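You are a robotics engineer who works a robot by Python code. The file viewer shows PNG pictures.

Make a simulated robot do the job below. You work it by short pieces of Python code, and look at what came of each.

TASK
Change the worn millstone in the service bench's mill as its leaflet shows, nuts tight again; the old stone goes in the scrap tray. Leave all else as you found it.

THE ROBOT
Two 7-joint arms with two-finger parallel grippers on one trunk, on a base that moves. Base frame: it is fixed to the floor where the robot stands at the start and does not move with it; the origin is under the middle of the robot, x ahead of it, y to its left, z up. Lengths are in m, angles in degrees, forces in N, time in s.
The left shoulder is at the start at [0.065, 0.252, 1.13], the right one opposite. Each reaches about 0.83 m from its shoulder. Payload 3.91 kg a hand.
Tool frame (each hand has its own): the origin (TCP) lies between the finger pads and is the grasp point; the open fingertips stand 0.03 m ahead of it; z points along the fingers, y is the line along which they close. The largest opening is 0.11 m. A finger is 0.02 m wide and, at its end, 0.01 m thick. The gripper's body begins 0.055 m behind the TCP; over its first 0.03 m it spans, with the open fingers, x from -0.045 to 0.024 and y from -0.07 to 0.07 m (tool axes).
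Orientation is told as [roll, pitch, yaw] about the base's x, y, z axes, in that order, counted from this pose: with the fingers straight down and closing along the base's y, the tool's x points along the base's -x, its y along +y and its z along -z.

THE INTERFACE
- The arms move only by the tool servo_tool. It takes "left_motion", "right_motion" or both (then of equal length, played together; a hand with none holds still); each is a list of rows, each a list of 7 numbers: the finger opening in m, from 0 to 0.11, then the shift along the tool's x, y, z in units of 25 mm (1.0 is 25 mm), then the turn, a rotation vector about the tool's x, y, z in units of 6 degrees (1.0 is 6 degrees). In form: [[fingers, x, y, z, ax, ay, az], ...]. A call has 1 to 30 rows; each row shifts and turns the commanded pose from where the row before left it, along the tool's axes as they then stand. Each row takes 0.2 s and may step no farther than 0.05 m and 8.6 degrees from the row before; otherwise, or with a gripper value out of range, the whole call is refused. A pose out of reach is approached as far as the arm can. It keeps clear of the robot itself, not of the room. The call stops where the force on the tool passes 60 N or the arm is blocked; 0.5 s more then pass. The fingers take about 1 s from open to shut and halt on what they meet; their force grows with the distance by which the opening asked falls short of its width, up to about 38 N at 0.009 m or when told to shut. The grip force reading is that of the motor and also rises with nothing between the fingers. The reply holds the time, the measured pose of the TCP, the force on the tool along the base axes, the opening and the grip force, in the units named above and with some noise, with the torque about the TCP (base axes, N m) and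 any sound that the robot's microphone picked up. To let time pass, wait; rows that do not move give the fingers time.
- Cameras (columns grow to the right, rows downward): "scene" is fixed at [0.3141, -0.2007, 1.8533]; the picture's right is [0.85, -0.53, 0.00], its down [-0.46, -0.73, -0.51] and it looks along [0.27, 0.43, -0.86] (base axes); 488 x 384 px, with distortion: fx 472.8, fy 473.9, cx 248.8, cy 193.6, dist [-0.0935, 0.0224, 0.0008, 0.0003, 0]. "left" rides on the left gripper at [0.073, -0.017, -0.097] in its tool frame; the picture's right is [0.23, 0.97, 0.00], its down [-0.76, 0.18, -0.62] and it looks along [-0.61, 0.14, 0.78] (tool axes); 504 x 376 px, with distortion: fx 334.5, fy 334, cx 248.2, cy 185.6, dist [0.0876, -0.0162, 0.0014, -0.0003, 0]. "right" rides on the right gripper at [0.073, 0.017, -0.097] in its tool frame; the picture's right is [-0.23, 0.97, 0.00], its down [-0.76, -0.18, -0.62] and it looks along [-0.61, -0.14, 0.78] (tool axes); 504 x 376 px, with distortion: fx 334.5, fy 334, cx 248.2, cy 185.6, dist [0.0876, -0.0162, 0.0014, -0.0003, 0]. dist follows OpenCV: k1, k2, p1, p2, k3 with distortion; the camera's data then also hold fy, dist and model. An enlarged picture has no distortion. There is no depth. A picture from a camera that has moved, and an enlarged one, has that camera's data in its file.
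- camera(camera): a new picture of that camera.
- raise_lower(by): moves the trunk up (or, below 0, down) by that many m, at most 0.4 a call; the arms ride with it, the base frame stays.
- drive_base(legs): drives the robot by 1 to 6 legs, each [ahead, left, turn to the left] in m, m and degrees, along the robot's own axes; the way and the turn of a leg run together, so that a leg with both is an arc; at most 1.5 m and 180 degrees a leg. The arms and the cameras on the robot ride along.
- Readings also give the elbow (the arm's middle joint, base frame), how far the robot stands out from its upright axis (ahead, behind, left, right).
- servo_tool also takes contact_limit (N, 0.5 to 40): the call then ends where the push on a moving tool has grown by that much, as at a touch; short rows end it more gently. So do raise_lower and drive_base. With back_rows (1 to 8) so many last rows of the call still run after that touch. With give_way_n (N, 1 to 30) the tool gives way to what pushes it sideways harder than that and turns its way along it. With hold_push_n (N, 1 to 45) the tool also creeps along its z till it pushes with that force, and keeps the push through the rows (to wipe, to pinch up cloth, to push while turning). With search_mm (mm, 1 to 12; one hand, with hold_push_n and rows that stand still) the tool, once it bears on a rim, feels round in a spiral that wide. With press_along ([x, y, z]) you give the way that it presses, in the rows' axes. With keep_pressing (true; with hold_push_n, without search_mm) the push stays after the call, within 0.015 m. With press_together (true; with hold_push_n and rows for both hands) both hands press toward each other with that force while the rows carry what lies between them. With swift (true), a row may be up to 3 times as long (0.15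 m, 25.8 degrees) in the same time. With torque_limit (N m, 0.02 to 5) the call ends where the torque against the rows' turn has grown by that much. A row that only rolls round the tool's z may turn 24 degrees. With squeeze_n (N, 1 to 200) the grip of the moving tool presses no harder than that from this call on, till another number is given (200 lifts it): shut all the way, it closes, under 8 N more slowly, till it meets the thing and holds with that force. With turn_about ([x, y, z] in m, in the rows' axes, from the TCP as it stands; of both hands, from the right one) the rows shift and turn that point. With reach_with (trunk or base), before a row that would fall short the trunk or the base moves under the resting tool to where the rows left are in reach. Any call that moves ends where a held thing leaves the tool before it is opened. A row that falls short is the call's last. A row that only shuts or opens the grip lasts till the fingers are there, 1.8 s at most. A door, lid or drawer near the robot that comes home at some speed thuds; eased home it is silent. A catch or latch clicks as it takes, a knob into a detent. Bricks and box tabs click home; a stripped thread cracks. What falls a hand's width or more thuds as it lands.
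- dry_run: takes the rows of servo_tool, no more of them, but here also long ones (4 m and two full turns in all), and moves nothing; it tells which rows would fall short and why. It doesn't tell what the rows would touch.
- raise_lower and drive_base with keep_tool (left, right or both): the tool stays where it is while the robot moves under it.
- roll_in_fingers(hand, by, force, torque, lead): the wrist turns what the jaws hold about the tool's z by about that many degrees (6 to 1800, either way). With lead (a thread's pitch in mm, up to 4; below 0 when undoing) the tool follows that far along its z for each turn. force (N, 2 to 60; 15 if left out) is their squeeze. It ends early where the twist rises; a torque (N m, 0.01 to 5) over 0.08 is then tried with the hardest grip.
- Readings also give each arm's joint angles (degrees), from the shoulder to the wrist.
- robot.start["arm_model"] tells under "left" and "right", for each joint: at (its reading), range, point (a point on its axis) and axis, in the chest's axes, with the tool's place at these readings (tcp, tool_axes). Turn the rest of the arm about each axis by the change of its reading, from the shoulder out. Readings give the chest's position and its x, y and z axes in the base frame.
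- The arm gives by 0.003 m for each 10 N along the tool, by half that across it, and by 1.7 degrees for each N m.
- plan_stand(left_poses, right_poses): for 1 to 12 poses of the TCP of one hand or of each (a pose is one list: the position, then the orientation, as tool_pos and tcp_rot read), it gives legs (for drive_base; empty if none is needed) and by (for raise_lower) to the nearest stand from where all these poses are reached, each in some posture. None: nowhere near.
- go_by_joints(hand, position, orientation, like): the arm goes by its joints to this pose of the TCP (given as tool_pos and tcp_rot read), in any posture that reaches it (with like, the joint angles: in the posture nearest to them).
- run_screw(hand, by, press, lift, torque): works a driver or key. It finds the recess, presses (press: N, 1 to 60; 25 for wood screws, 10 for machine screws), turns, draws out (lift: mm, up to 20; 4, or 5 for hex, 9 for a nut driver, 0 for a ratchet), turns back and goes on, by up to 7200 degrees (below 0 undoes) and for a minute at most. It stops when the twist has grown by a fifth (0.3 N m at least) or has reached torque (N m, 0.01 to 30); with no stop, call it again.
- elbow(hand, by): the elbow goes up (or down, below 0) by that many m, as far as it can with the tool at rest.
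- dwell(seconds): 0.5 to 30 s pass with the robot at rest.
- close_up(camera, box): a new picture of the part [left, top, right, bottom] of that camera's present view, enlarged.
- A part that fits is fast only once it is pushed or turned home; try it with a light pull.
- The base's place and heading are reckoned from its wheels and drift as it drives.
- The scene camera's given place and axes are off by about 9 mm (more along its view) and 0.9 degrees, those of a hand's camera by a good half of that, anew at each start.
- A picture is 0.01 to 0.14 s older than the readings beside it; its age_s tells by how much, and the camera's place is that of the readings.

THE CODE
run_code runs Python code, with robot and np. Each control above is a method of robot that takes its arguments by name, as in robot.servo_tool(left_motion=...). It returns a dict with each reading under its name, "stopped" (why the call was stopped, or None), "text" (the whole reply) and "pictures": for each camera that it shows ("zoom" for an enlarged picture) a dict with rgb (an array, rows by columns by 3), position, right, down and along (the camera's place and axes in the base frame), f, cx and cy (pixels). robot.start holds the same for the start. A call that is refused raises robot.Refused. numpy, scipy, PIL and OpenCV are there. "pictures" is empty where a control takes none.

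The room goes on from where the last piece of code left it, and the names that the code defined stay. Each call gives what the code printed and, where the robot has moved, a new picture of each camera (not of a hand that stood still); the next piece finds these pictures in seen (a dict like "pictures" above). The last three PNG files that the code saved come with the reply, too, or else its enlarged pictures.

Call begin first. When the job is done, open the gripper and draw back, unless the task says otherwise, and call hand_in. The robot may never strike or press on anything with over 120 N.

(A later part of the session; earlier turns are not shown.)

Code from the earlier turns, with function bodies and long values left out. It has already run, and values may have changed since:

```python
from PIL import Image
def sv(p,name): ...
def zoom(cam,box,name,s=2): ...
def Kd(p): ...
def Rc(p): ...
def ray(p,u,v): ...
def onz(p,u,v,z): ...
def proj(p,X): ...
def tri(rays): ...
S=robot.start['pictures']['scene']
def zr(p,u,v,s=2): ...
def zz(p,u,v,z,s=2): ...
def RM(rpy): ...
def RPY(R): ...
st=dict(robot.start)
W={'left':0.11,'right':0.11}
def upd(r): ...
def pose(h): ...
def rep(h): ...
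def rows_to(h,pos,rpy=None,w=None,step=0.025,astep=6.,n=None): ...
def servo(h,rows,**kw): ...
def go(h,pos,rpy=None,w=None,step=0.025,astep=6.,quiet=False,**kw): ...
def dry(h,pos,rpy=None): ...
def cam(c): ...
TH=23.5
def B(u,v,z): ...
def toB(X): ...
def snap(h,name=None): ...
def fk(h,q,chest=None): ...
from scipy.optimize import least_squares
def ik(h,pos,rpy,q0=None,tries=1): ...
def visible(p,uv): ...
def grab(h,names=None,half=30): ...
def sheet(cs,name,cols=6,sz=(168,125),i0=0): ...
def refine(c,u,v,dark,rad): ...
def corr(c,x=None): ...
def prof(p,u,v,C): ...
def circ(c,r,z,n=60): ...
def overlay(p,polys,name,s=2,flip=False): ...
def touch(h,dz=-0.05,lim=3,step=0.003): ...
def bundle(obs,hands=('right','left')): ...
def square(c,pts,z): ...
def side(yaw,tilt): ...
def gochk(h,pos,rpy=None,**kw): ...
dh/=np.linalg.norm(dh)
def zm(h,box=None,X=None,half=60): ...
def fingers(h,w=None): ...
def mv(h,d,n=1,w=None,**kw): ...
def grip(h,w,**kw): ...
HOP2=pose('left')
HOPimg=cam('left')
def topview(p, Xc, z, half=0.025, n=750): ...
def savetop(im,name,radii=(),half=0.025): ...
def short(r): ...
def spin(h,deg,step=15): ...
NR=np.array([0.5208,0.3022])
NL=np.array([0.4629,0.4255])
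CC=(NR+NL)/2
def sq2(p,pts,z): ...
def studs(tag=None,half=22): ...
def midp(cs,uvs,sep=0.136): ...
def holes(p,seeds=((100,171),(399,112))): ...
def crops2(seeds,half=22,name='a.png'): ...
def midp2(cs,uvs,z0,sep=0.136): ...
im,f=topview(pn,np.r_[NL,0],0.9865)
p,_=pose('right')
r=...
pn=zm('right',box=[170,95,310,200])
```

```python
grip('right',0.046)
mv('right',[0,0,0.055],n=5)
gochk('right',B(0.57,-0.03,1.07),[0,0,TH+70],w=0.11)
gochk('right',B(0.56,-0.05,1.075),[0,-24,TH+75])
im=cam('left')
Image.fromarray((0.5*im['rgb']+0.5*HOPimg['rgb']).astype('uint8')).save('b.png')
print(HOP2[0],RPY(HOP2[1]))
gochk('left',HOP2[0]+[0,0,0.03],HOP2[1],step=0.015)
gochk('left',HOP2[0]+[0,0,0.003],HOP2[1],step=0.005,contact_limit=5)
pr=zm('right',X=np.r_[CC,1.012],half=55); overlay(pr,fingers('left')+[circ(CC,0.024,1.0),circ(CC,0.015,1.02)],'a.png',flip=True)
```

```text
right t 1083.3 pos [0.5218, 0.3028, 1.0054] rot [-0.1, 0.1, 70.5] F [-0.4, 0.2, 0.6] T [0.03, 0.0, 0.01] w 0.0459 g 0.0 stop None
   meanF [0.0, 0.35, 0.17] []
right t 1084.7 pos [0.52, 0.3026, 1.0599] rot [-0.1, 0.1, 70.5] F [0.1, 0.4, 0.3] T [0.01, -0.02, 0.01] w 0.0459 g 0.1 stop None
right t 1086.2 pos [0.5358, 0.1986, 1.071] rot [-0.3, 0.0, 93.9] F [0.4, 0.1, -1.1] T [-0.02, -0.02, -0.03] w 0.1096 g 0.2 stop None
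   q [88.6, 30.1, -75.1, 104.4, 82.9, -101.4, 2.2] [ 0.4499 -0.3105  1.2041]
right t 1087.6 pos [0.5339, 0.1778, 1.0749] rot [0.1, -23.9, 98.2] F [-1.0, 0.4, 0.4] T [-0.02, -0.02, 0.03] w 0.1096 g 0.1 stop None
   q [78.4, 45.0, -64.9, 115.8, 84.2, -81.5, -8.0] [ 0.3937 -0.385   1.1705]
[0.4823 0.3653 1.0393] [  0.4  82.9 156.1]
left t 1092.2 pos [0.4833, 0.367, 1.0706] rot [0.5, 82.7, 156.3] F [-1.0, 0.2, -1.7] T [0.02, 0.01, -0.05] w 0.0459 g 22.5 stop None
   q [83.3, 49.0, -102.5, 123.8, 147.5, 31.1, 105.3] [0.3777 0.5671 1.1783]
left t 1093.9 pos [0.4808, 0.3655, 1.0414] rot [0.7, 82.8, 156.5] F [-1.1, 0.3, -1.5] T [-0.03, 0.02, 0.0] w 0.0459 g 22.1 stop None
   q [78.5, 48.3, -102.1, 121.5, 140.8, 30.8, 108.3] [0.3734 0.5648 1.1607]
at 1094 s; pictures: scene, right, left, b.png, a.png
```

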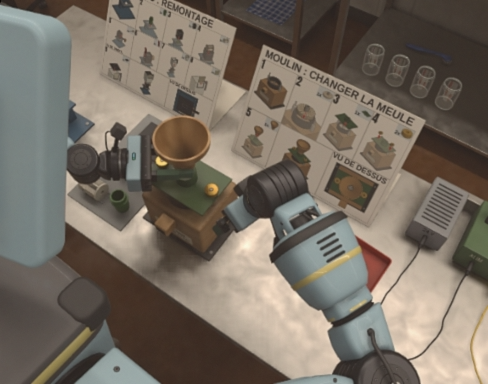

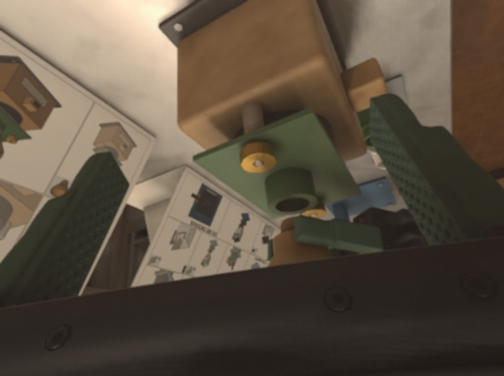

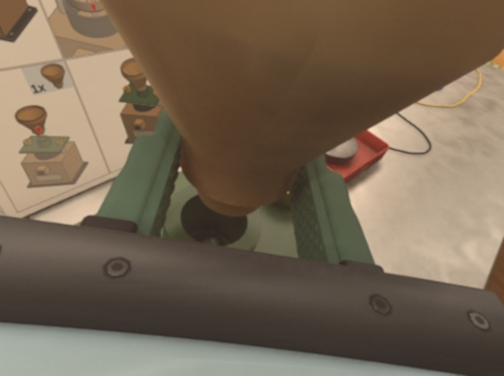

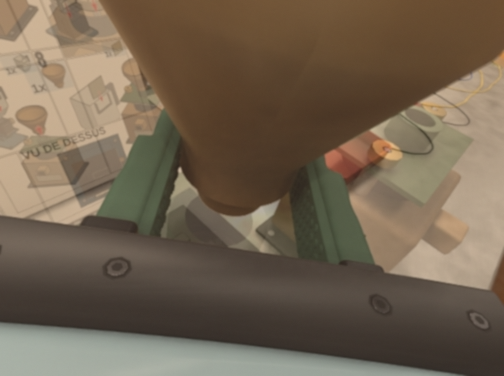

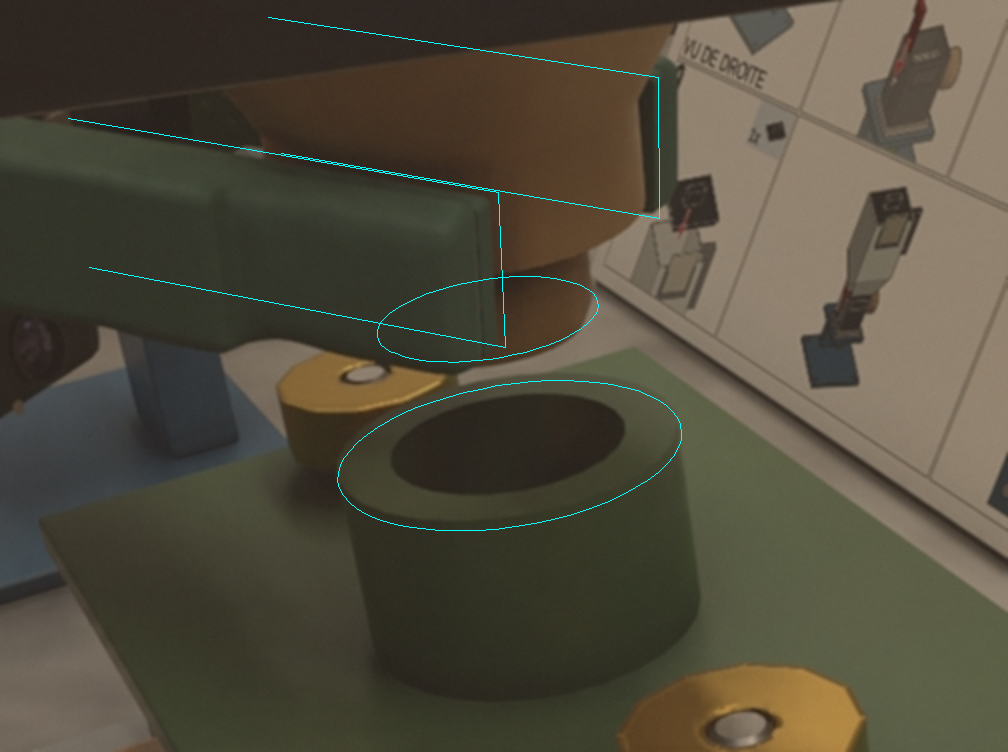

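```python
mv('left',[0.0012,0.0024,-0.0165],n=6,contact_limit=4)
pr=zm('right',X=np.r_[CC,1.003],half=42); overlay(pr,[circ(CC,0.016,1.0)],'a.png',flip=True)
pl=zm('left',box=[150,140,310,260]); overlay(pl,[],'b.png')
```

```text
left t 1096.0 pos [0.4828, 0.3681, 1.025] rot [0.8, 82.8, 156.4] F [0.0, -0.8, -1.1] T [-0.04, 0.04, -0.02] w 0.0459 g 22.2 stop None
at 1097 s; pictures: scene, left, a.png, b.png
```

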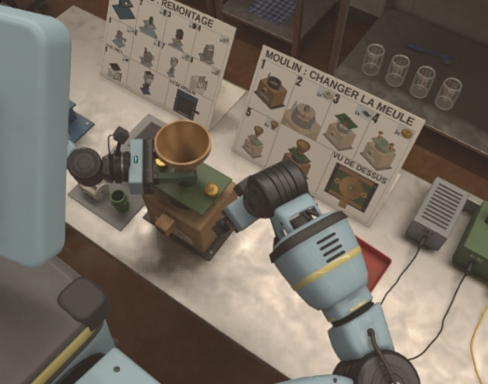

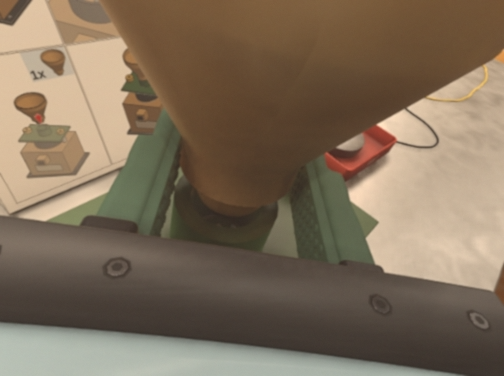

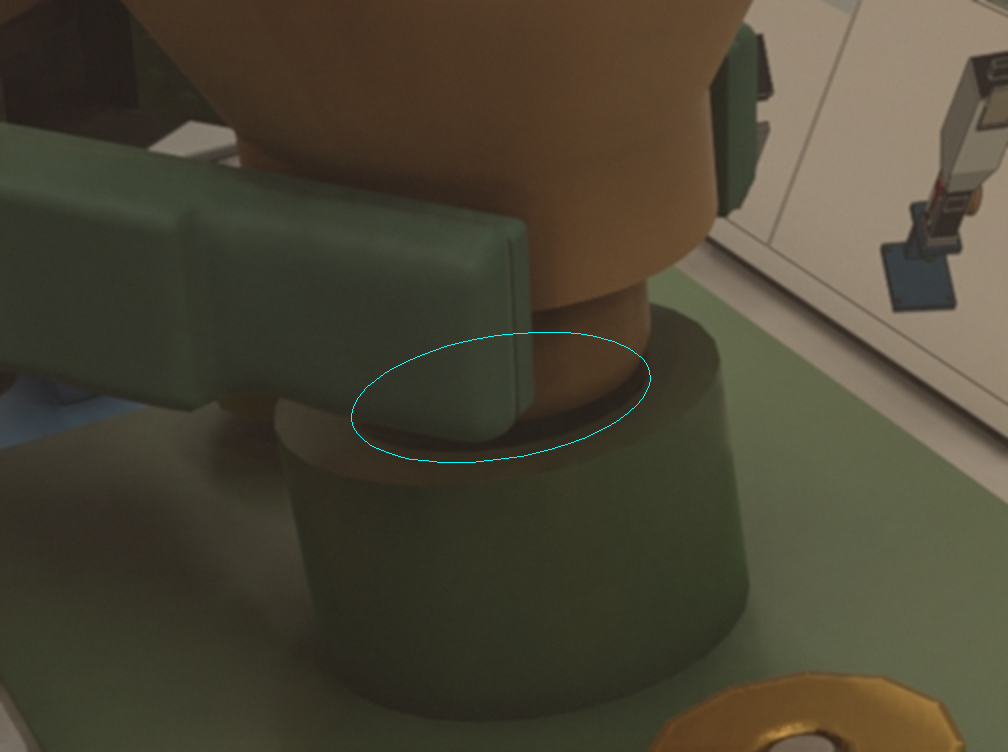

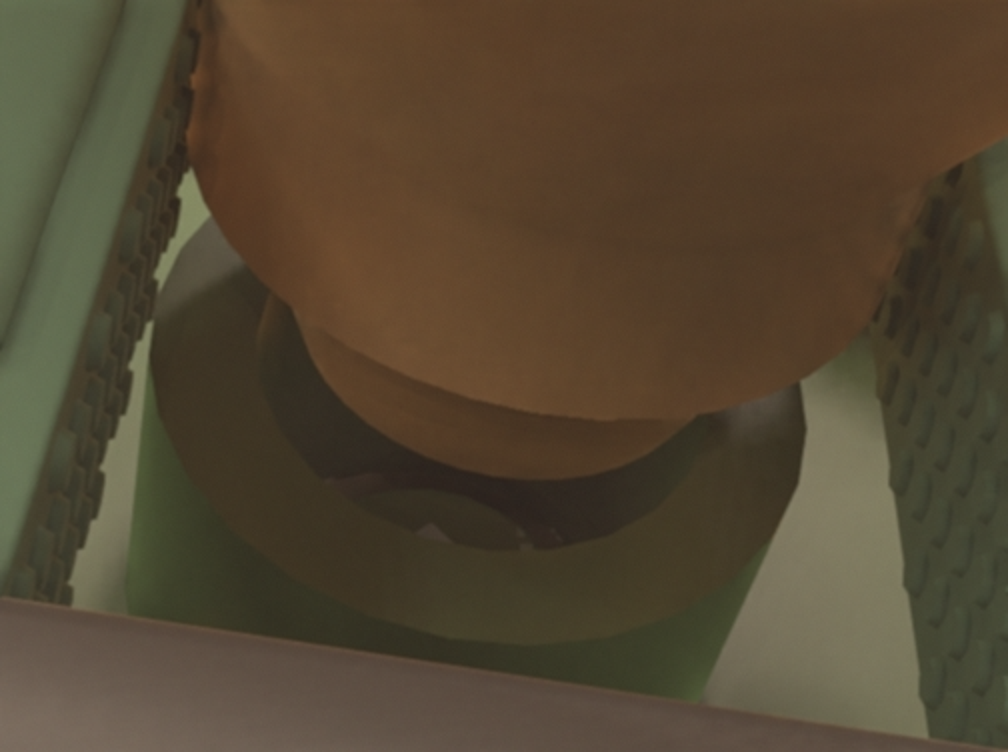

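```python
bl=[(258,370),(270,420),(320,478),(400,528),(480,549),(560,546),(630,522),(680,478),(703,435)]
sl=[(300,335),(320,378),(360,422),(420,458),(480,475),(540,480),(600,471),(650,450),(685,425)]
fl=lambda P:[(1007-u,751-v) for u,v in P]
br=fl([(648,372),(640,392),(615,413),(570,432),(520,444),(460,449),(400,442),(365,428)])
sr=fl([(650,335),(645,358),(625,382),(590,403),(545,418)])
def f(x):
    cl,cr,rb,d,h,rs=x[0:2],x[2:4],x[4],x[5:7],x[7],x[8]; res=[]
    for p,c,b,s in ((pl,cl,bl,sl),(pr,cr,br,sr)):
        res+=[np.linalg.norm(zz(p,u,v,1.0)[:2]-c)-rb for u,v in b]
        res+=[np.linalg.norm(zz(p,u,v,1.0+h)[:2]-c-d)-rs for u,v in s]
    res.append((rb-rs-0.001)*0.5)
    return np.array(res)*1000
s=least_squares(f,np.r_[CC,CC,0.016,0,0,0.003,0.015],x_scale=0.001); print(s.x,np.abs(s.fun).max())
```

```text
[ 0.4941  0.3629  0.4918  0.3672  0.0166  0.0017 -0.0018  0.0027  0.015 ] 0.5306737773915979
at 1097 s; pictures: none, as the robot has not moved
```

```python
mv('left',[-0.0016,0.0014,0])
r=mv('left',[0,0,-0.009],n=9,contact_limit=4); short(r)
pr=zm('right',X=np.r_[CC,1.003],half=60); overlay(pr,[],'a.png',flip=True)
pl=zm('left',box=[150,140,310,260]); overlay(pl,[],'b.png')
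```

```text
left t 1097.5 pos [0.4815, 0.3694, 1.0262] rot [0.6, 82.8, 156.3] F [0.0, -0.1, -0.1] T [0.0, 0.02, -0.02] w 0.0459 g 22.1 stop None
left t 1099.6 pos [0.4791, 0.3694, 1.0153] rot [0.9, 82.8, 156.6] F [-0.1, 0.4, -1.3] T [0.0, -0.03, 0.03] w 0.0459 g 22.2 stop None
['t: 1099.6', "left joints allow a turn about the tool's z of: [310.0, -100.0]"]
at 1101 s; pictures: scene, left, a.png, b.png
```

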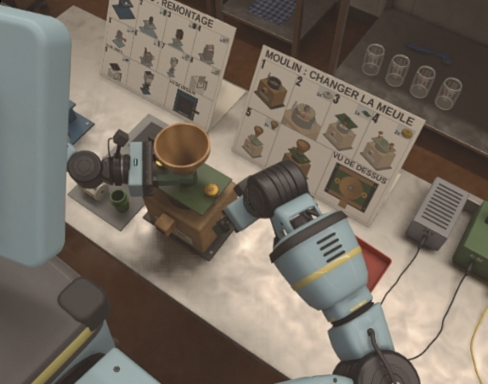

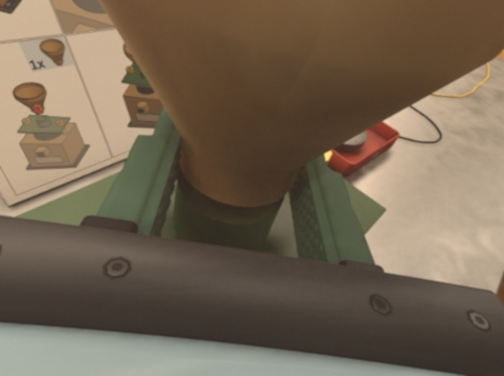

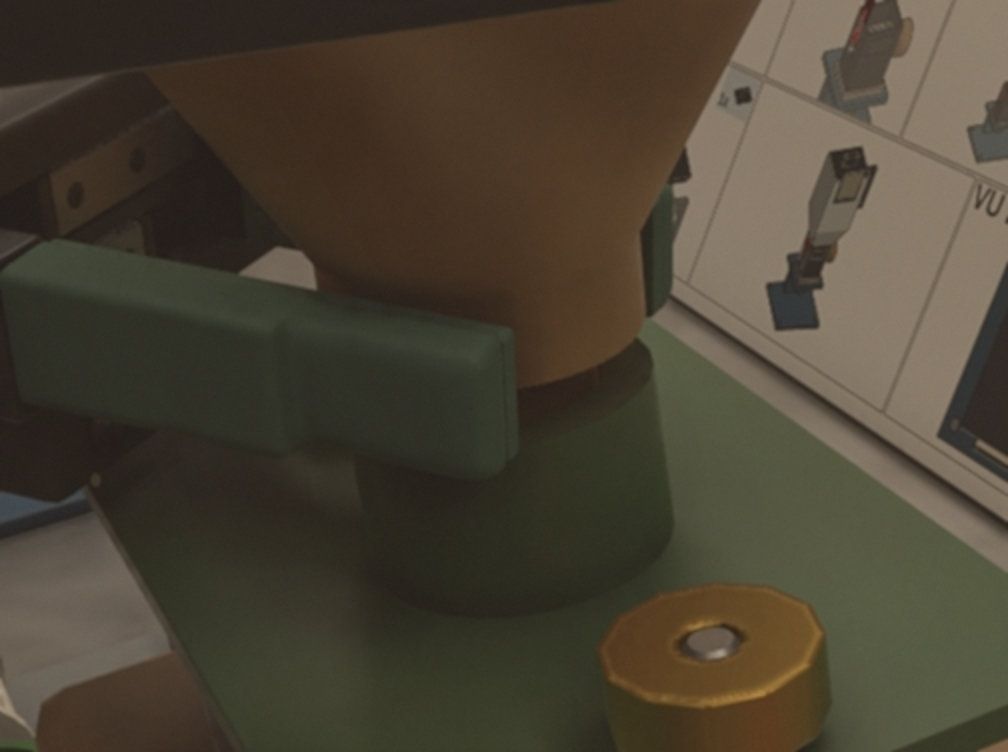

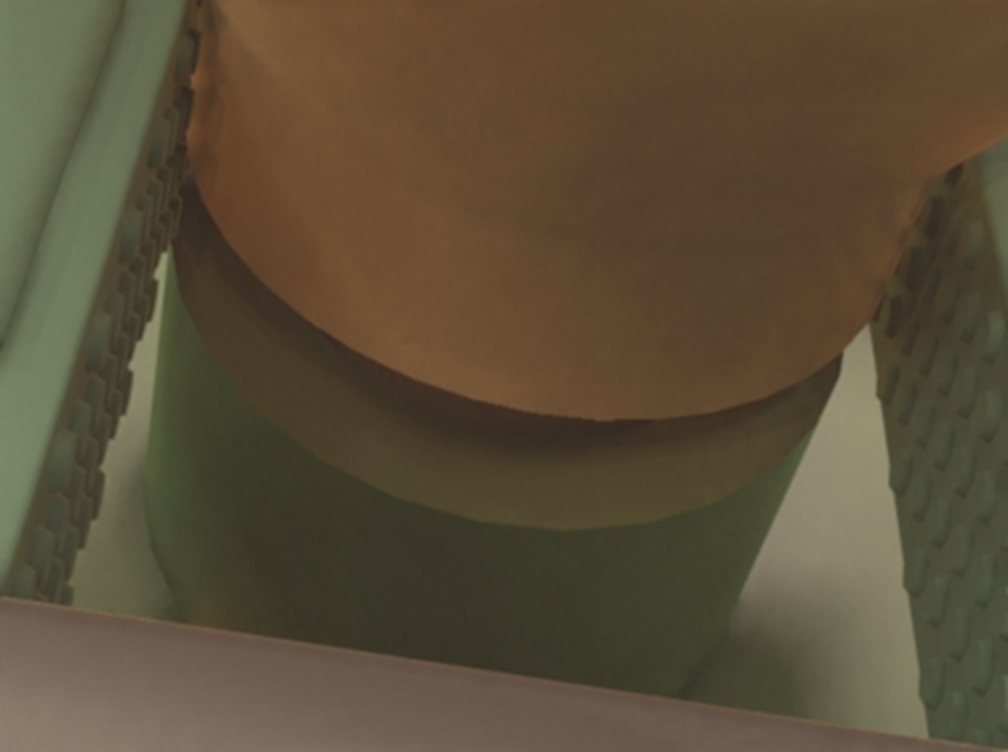

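```python
r=mv('left',[0,0,-0.002],n=2,contact_limit=4); short(r)
for w in (0.050,0.054,0.058,0.064,0.072):
    r=grip('left',w)
pr=zm('right',X=np.r_[CC,1.003],half=60); overlay(pr,[],'a.png',flip=True)
pl=zm('left',box=[150,140,310,260]); overlay(pl,[],'b.png')
```

```text
left t 1101.3 pos [0.4809, 0.3702, 1.0141] rot [0.5, 82.7, 156.4] F [-0.1, 0.0, -0.4] T [0.0, 0.03, -0.01] w 0.0459 g 22.5 stop None
['t: 1101.3', "left joints allow a turn about the tool's z of: [310.0, -100.0]"]
left t 1102.2 pos [0.4803, 0.369, 1.0125] rot [0.6, 82.7, 156.5] F [-0.1, 0.4, -0.4] T [0.03, 0.01, 0.02] w 0.0509 g 3.4 stop None
   meanF [0.3, 0.24, -0.28] []
left t 1103.0 pos [0.4786, 0.3693, 1.0142] rot [0.8, 82.8, 156.5] F [-0.3, -0.2, -1.1] T [-0.01, 0.01, 0.01] w 0.0541 g 0.9 stop None
   meanF [0.17, 0.18, -0.7] []
left t 1103.8 pos [0.4786, 0.3693, 1.0142] rot [0.8, 82.8, 156.5] F [0.9, 0.4, 0.1] T [-0.02, -0.03, 0.03] w 0.058 g 0.1 stop None
   meanF [-0.17, 0.21, -0.25] []
left t 1104.8 pos [0.4785, 0.3693, 1.0141] rot [0.8, 82.8, 156.5] F [0.1, 0.3, -0.2] T [-0.01, -0.02, 0.03] w 0.0643 g 0.0 stop None
   meanF [-0.05, -0.08, -0.04] []
left t 1105.8 pos [0.4785, 0.3693, 1.0141] rot [0.8, 82.8, 156.5] F [0.1, 0.8, -0.2] T [-0.02, 0.02, 0.0] w 0.0722 g 0.0 stop None
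   meanF [0.14, -0.01, 0.28] []
at 1107 s; pictures: scene, left, a.png, b.png
```

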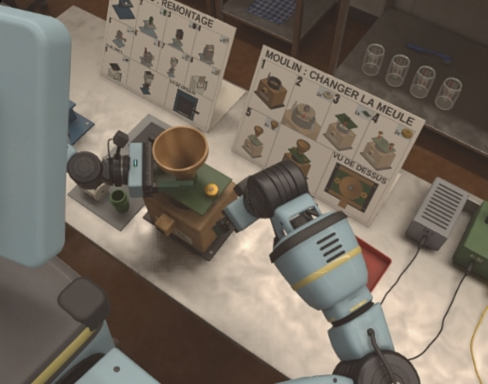

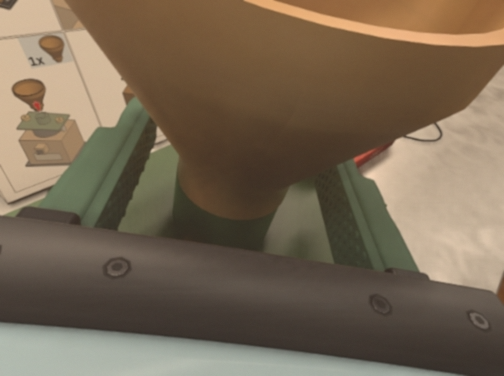

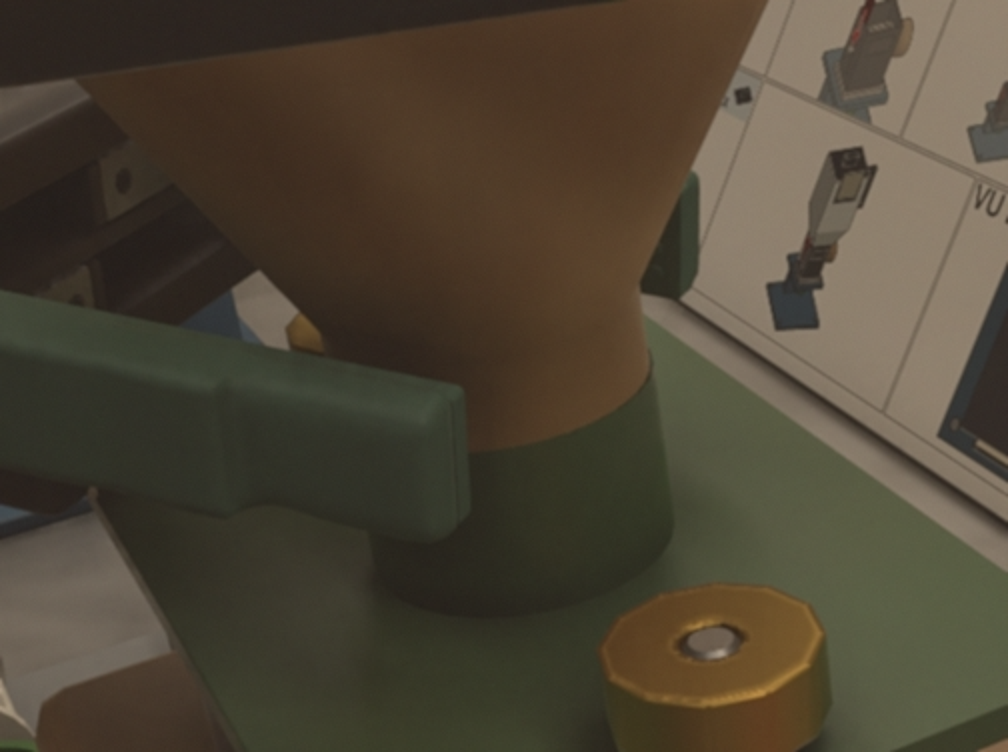

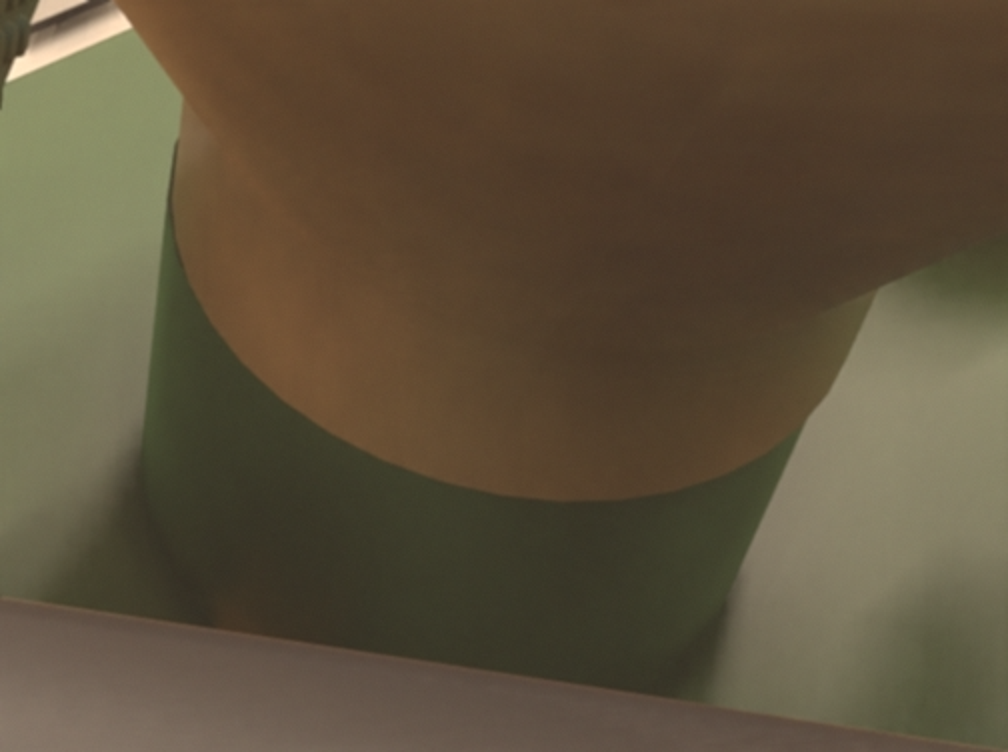

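```python
mv('left',-0.085*dh,n=10,w=0.08,contact_limit=5)
gochk('left',B(0.54,0.36,1.04),side(TH-55,10),step=0.015)
gochk('right',B(0.56,-0.03,1.15),[0,0,TH+60],w=0.098)
HC=np.array([0.4912,0.3648])
gochk('right',[HC[0],HC[1],1.15],[0,0,TH+60],step=0.02)
gochk('right',[HC[0],HC[1],1.128],[0,0,TH+60],step=0.005,contact_limit=3)
p=corr(snap('right')); overlay(p,[circ(HC,0.056,1.085),circ(HC,0.052,1.085)]+fingers('right'),'a.png')
pl=corr(snap('left')); overlay(pl,fingers('right'),'b.png')
```

```text
left t 1110.8 pos [0.4026, 0.4032, 1.0133] rot [0.8, 82.8, 156.5] F [-0.1, 1.2, 1.2] T [-0.01, 0.02, 0.03] w 0.0802 g 0.1 stop None
left t 1114.2 pos [0.3508, 0.5463, 1.039] rot [0.3, 80.5, 148.7] F [0.6, -0.1, -0.3] T [-0.03, 0.06, -0.01] w 0.0802 g 0.1 stop None
   q [-1.7, 62.0, -4.9, 117.7, 130.1, -29.8, 105.3] [0.1477 0.6264 1.0922]
right t 1115.8 pos [0.5255, 0.1975, 1.15] rot [0.2, 0.1, 83.7] F [0.6, -0.7, -0.4] T [0.0, -0.07, -0.04] w 0.0979 g 0.0 stop None
   q [100.0, 29.7, -75.7, 103.9, 94.4, -104.2, 15.0] [ 0.4564 -0.3079  1.2623]
right t 1118.2 pos [0.492, 0.3645, 1.1499] rot [0.1, -0.2, 83.2] F [0.3, 0.2, 0.0] T [-0.01, 0.0, 0.01] w 0.0979 g 0.1 stop None
   q [104.8, 1.2, -81.6, 74.3, 92.9, -99.4, 14.3] [ 0.483  -0.1456  1.2851]
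right t 1119.7 pos [0.4913, 0.3644, 1.1288] rot [0.0, -0.4, 83.6] F [-0.7, -0.7, 0.0] T [-0.01, -0.02, -0.01] w 0.0979 g 0.1 stop None
   q [102.8, 1.5, -82.7, 75.3, 91.2, -97.8, 14.2] [ 0.4848 -0.1487  1.2738]
at 1121 s; pictures: scene, right, left, a.png, b.png
```

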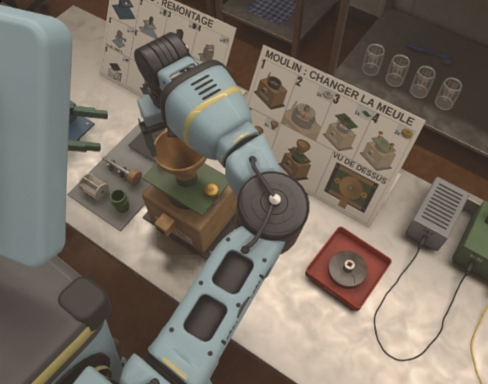

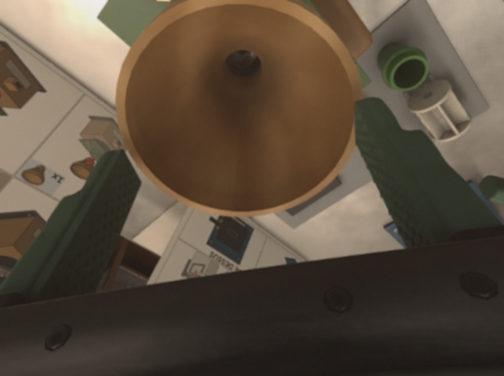

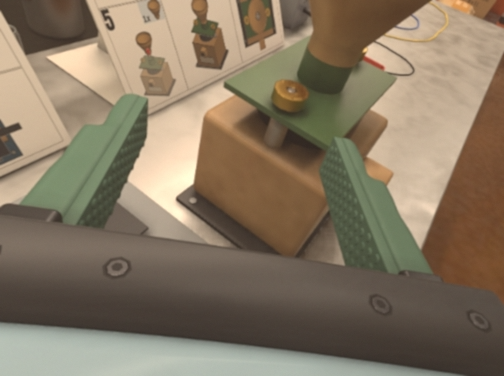

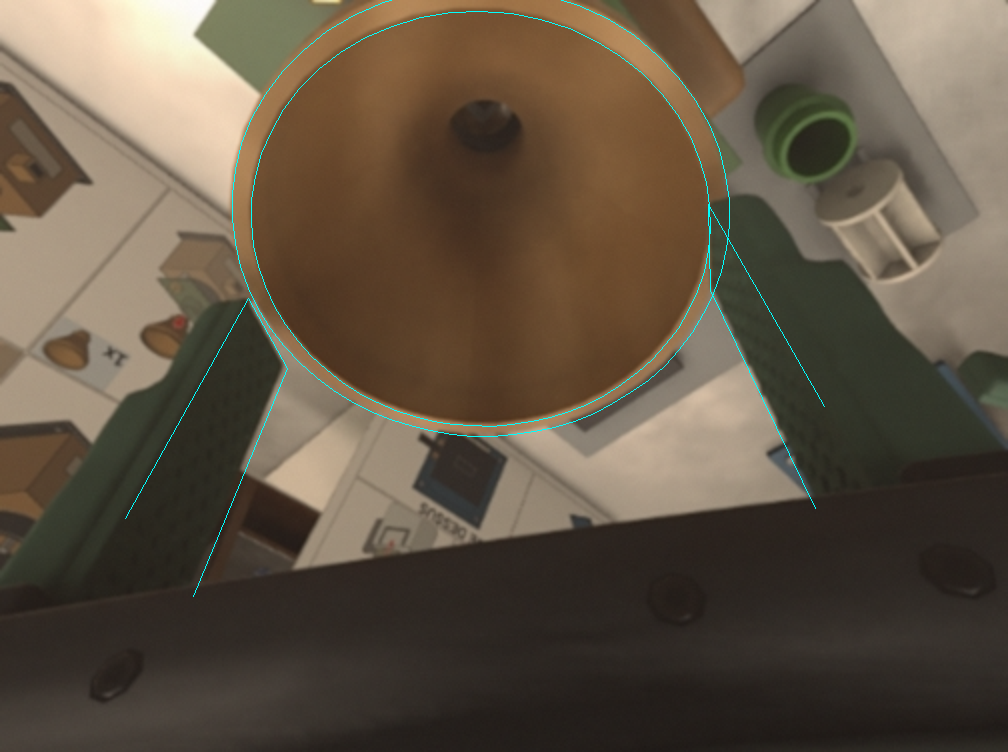

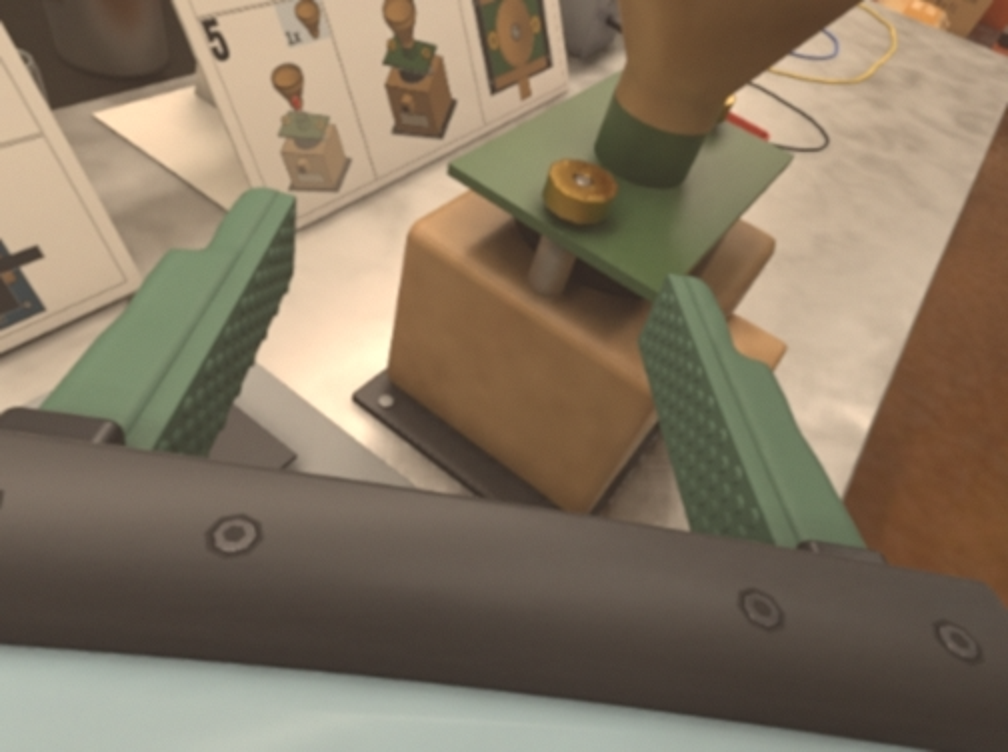

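```python
r=touch('right',-0.02,lim=3,step=0.0015); short(r)
for F in (8,15,25):
    r=servo('right',[[0.098,0,0,0,0,0,0]]*8,hold_push_n=F); rep('right'); short(r)
    if 'heard' in r['text']: break
pl=zm('left',box=[260,0,400,105]); overlay(pl,[],'b.png')
```

```text
right t 1123.4 pos [0.4921, 0.3646, 1.1162] rot [0.0, -0.3, 83.7] F [-0.6, -0.2, -0.2] T [-0.02, 0.03, 0.03] w 0.0979 g 0.0 stop stopped in row 11 (right hand): the force on the tool changed by as much as was asked; the commanded pose now lies on the row's line, as far along as the tool got
['t: 1123.4', "right joints allow a turn about the tool's z of: [150.0, -180.0]", 'heard: snap', "stopped in row 11 (right hand): the force on the tool changed by as much as was asked; the commanded pose now lies on the row's line, as far along as the tool got"]
right t 1125.2 pos [0.4918, 0.3646, 1.1162] rot [0.0, -0.3, 83.7] F [1.0, -1.1, 8.7] T [-0.05, 0.09, 0.03] w 0.0977 g 0.1 stop None
['t: 1125.2', "right joints allow a turn about the tool's z of: [160.0, -180.0]"]
right t 1127.0 pos [0.4918, 0.3646, 1.1162] rot [0.1, -0.5, 83.7] F [0.2, -0.2, 13.2] T [-0.14, 0.08, 0.03] w 0.0977 g 0.1 stop None
['t: 1127.0', "right joints allow a turn about the tool's z of: [150.0, -180.0]"]
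right t 1128.8 pos [0.4918, 0.3646, 1.1162] rot [0.1, -0.5, 83.7] F [1.5, -1.5, 24.3] T [-0.2, 0.09, 0.02] w 0.0977 g 0.1 stop None
['t: 1128.8', "right joints allow a turn about the tool's z of: [150.0, -180.0]"]
at 1129 s; pictures: scene, right, b.png
```

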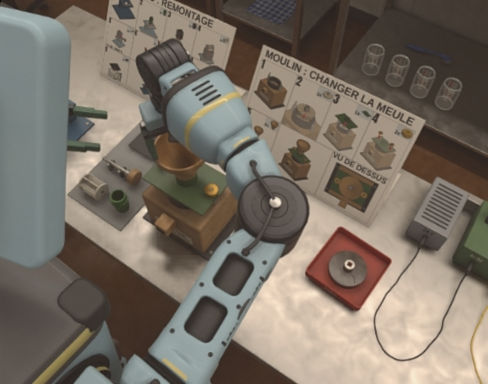

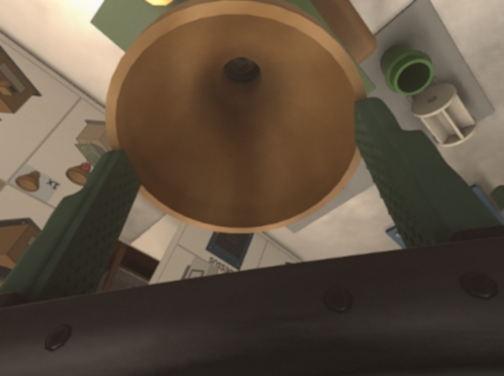

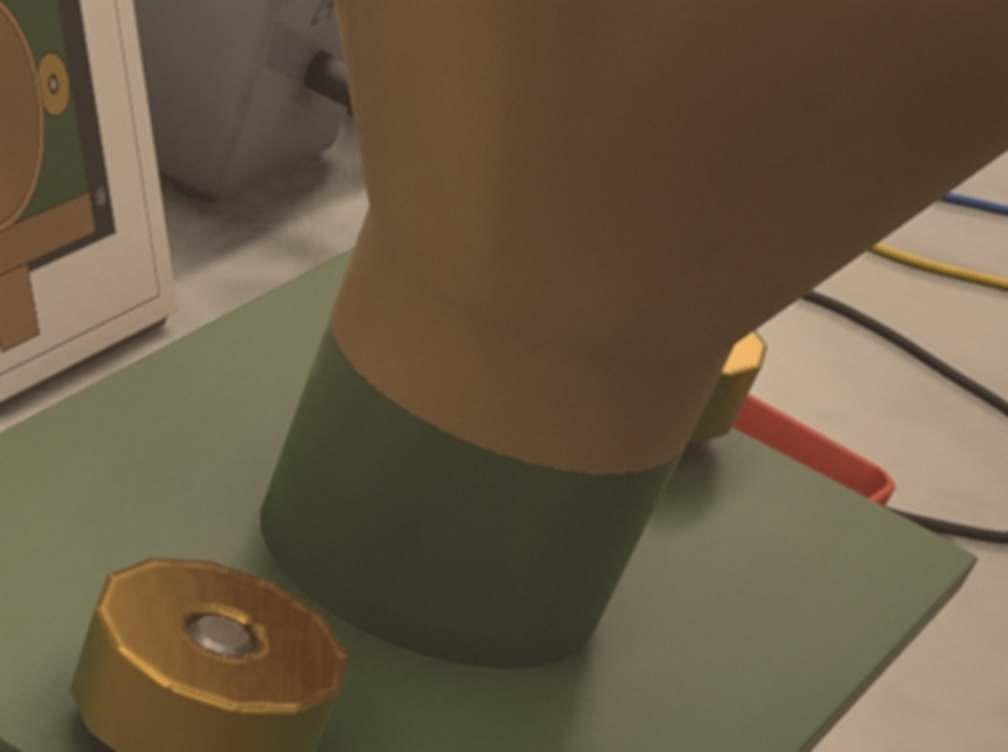

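```python
r=mv('right',[0,0,0.06],n=6); short(r)
gochk('right',B(0.55,-0.02,1.17),[0,0,TH+60],w=0.11)
p=snap('right','c.png')
gochk('right',B(0.47,-0.36,1.15),[0,0,TH+20])
gochk('left',B(0.52,0.46,1.13),side(TH-55,10),w=0.11,step=0.015)
s1=cam('scene')
a=np.concatenate([S['rgb'],s1['rgb']],1); Image.fromarray(a).save('a.png')
zoom('scene',[130,115,400,320],'b.png');
```

```text
right t 1131.5 pos [0.4909, 0.3638, 1.1635] rot [0.0, -0.1, 83.7] F [0.3, -0.3, 0.4] T [0.01, -0.01, 0.0] w 0.0978 g 0.0 stop None
['t: 1131.5', "right joints allow a turn about the tool's z of: [160.0, -180.0]"]
right t 1134.1 pos [0.5121, 0.2011, 1.1719] rot [0.0, -0.1, 83.7] F [0.4, -0.2, -0.1] T [-0.02, -0.01, 0.02] w 0.1097 g 0.0 stop None
   q [106.9, 29.3, -80.0, 104.7, 99.9, -101.3, 17.0] [ 0.4534 -0.3034  1.2955]
right t 1138.1 pos [0.5741, -0.1443, 1.1504] rot [-0.2, 0.0, 43.5] F [0.1, 0.9, -0.2] T [-0.02, 0.0, -0.01] w 0.1097 g 0.0 stop None
   q [100.9, 86.1, -75.3, 118.6, 97.7, -104.1, 13.7] [ 0.2054 -0.4999  1.2619]
left t 1140.4 pos [0.2922, 0.6289, 1.1296] rot [-0.1, 79.9, 148.8] F [0.1, 1.1, -0.4] T [-0.04, 0.02, -0.01] w 0.1099 g 0.0 stop None
   q [-21.0, 65.0, 31.9, 115.5, 138.3, -47.6, 111.1] [0.1044 0.6399 1.1271]
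at 1140 s; pictures: scene, right, left, c.png, a.png, b.png
```

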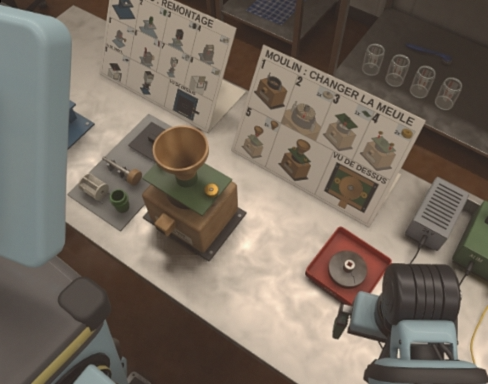

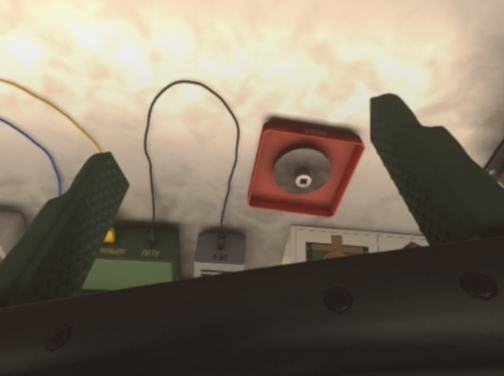

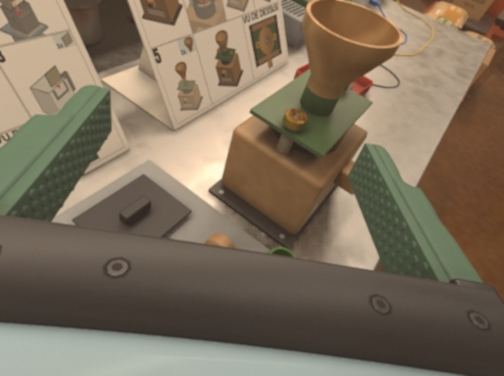

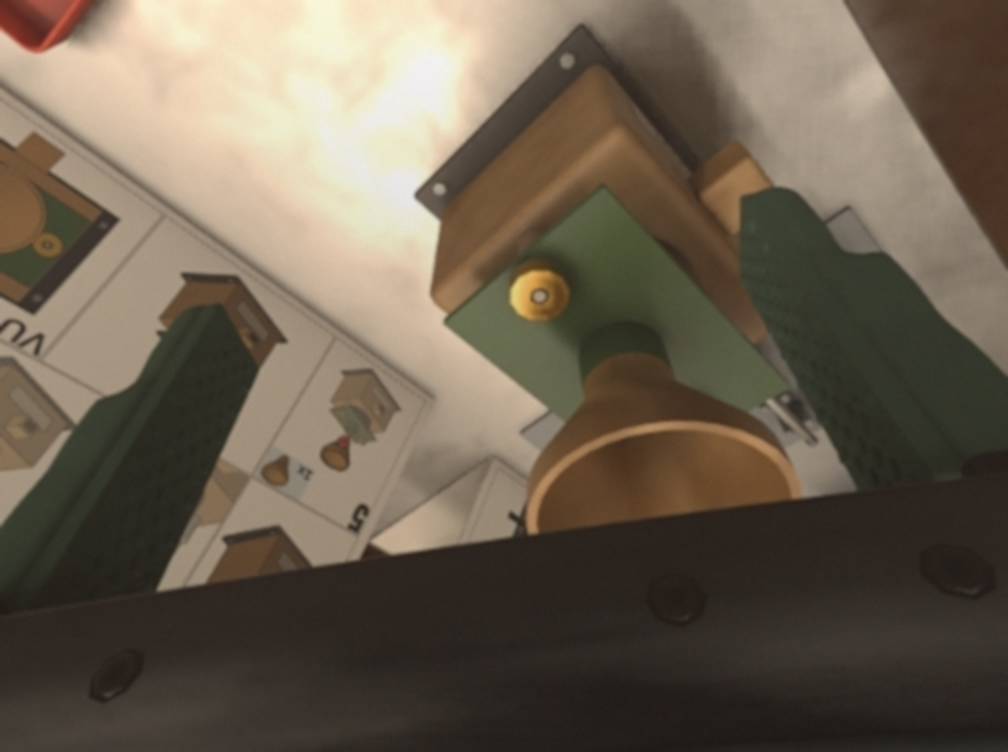

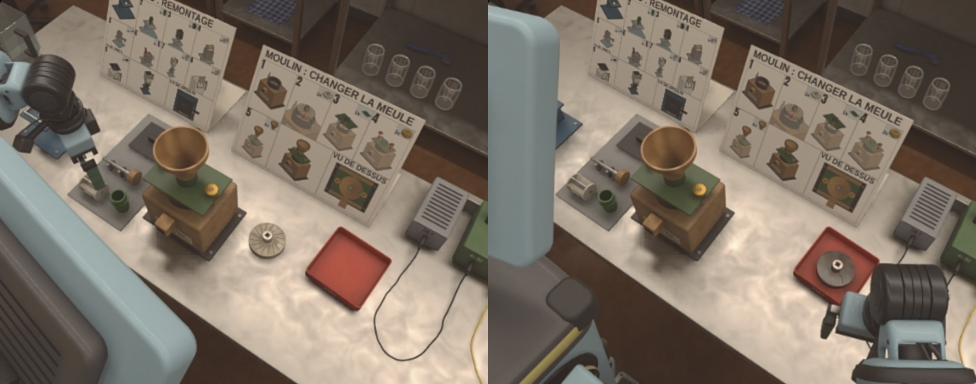

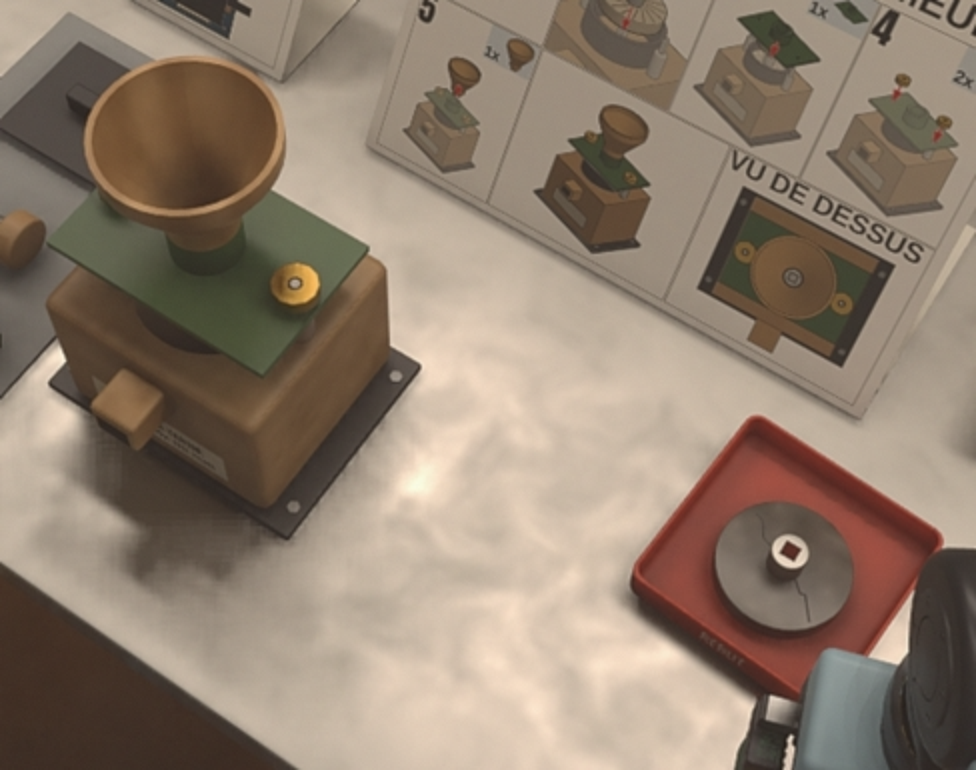

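Request:
hand_in()

```text
Handed in.
```

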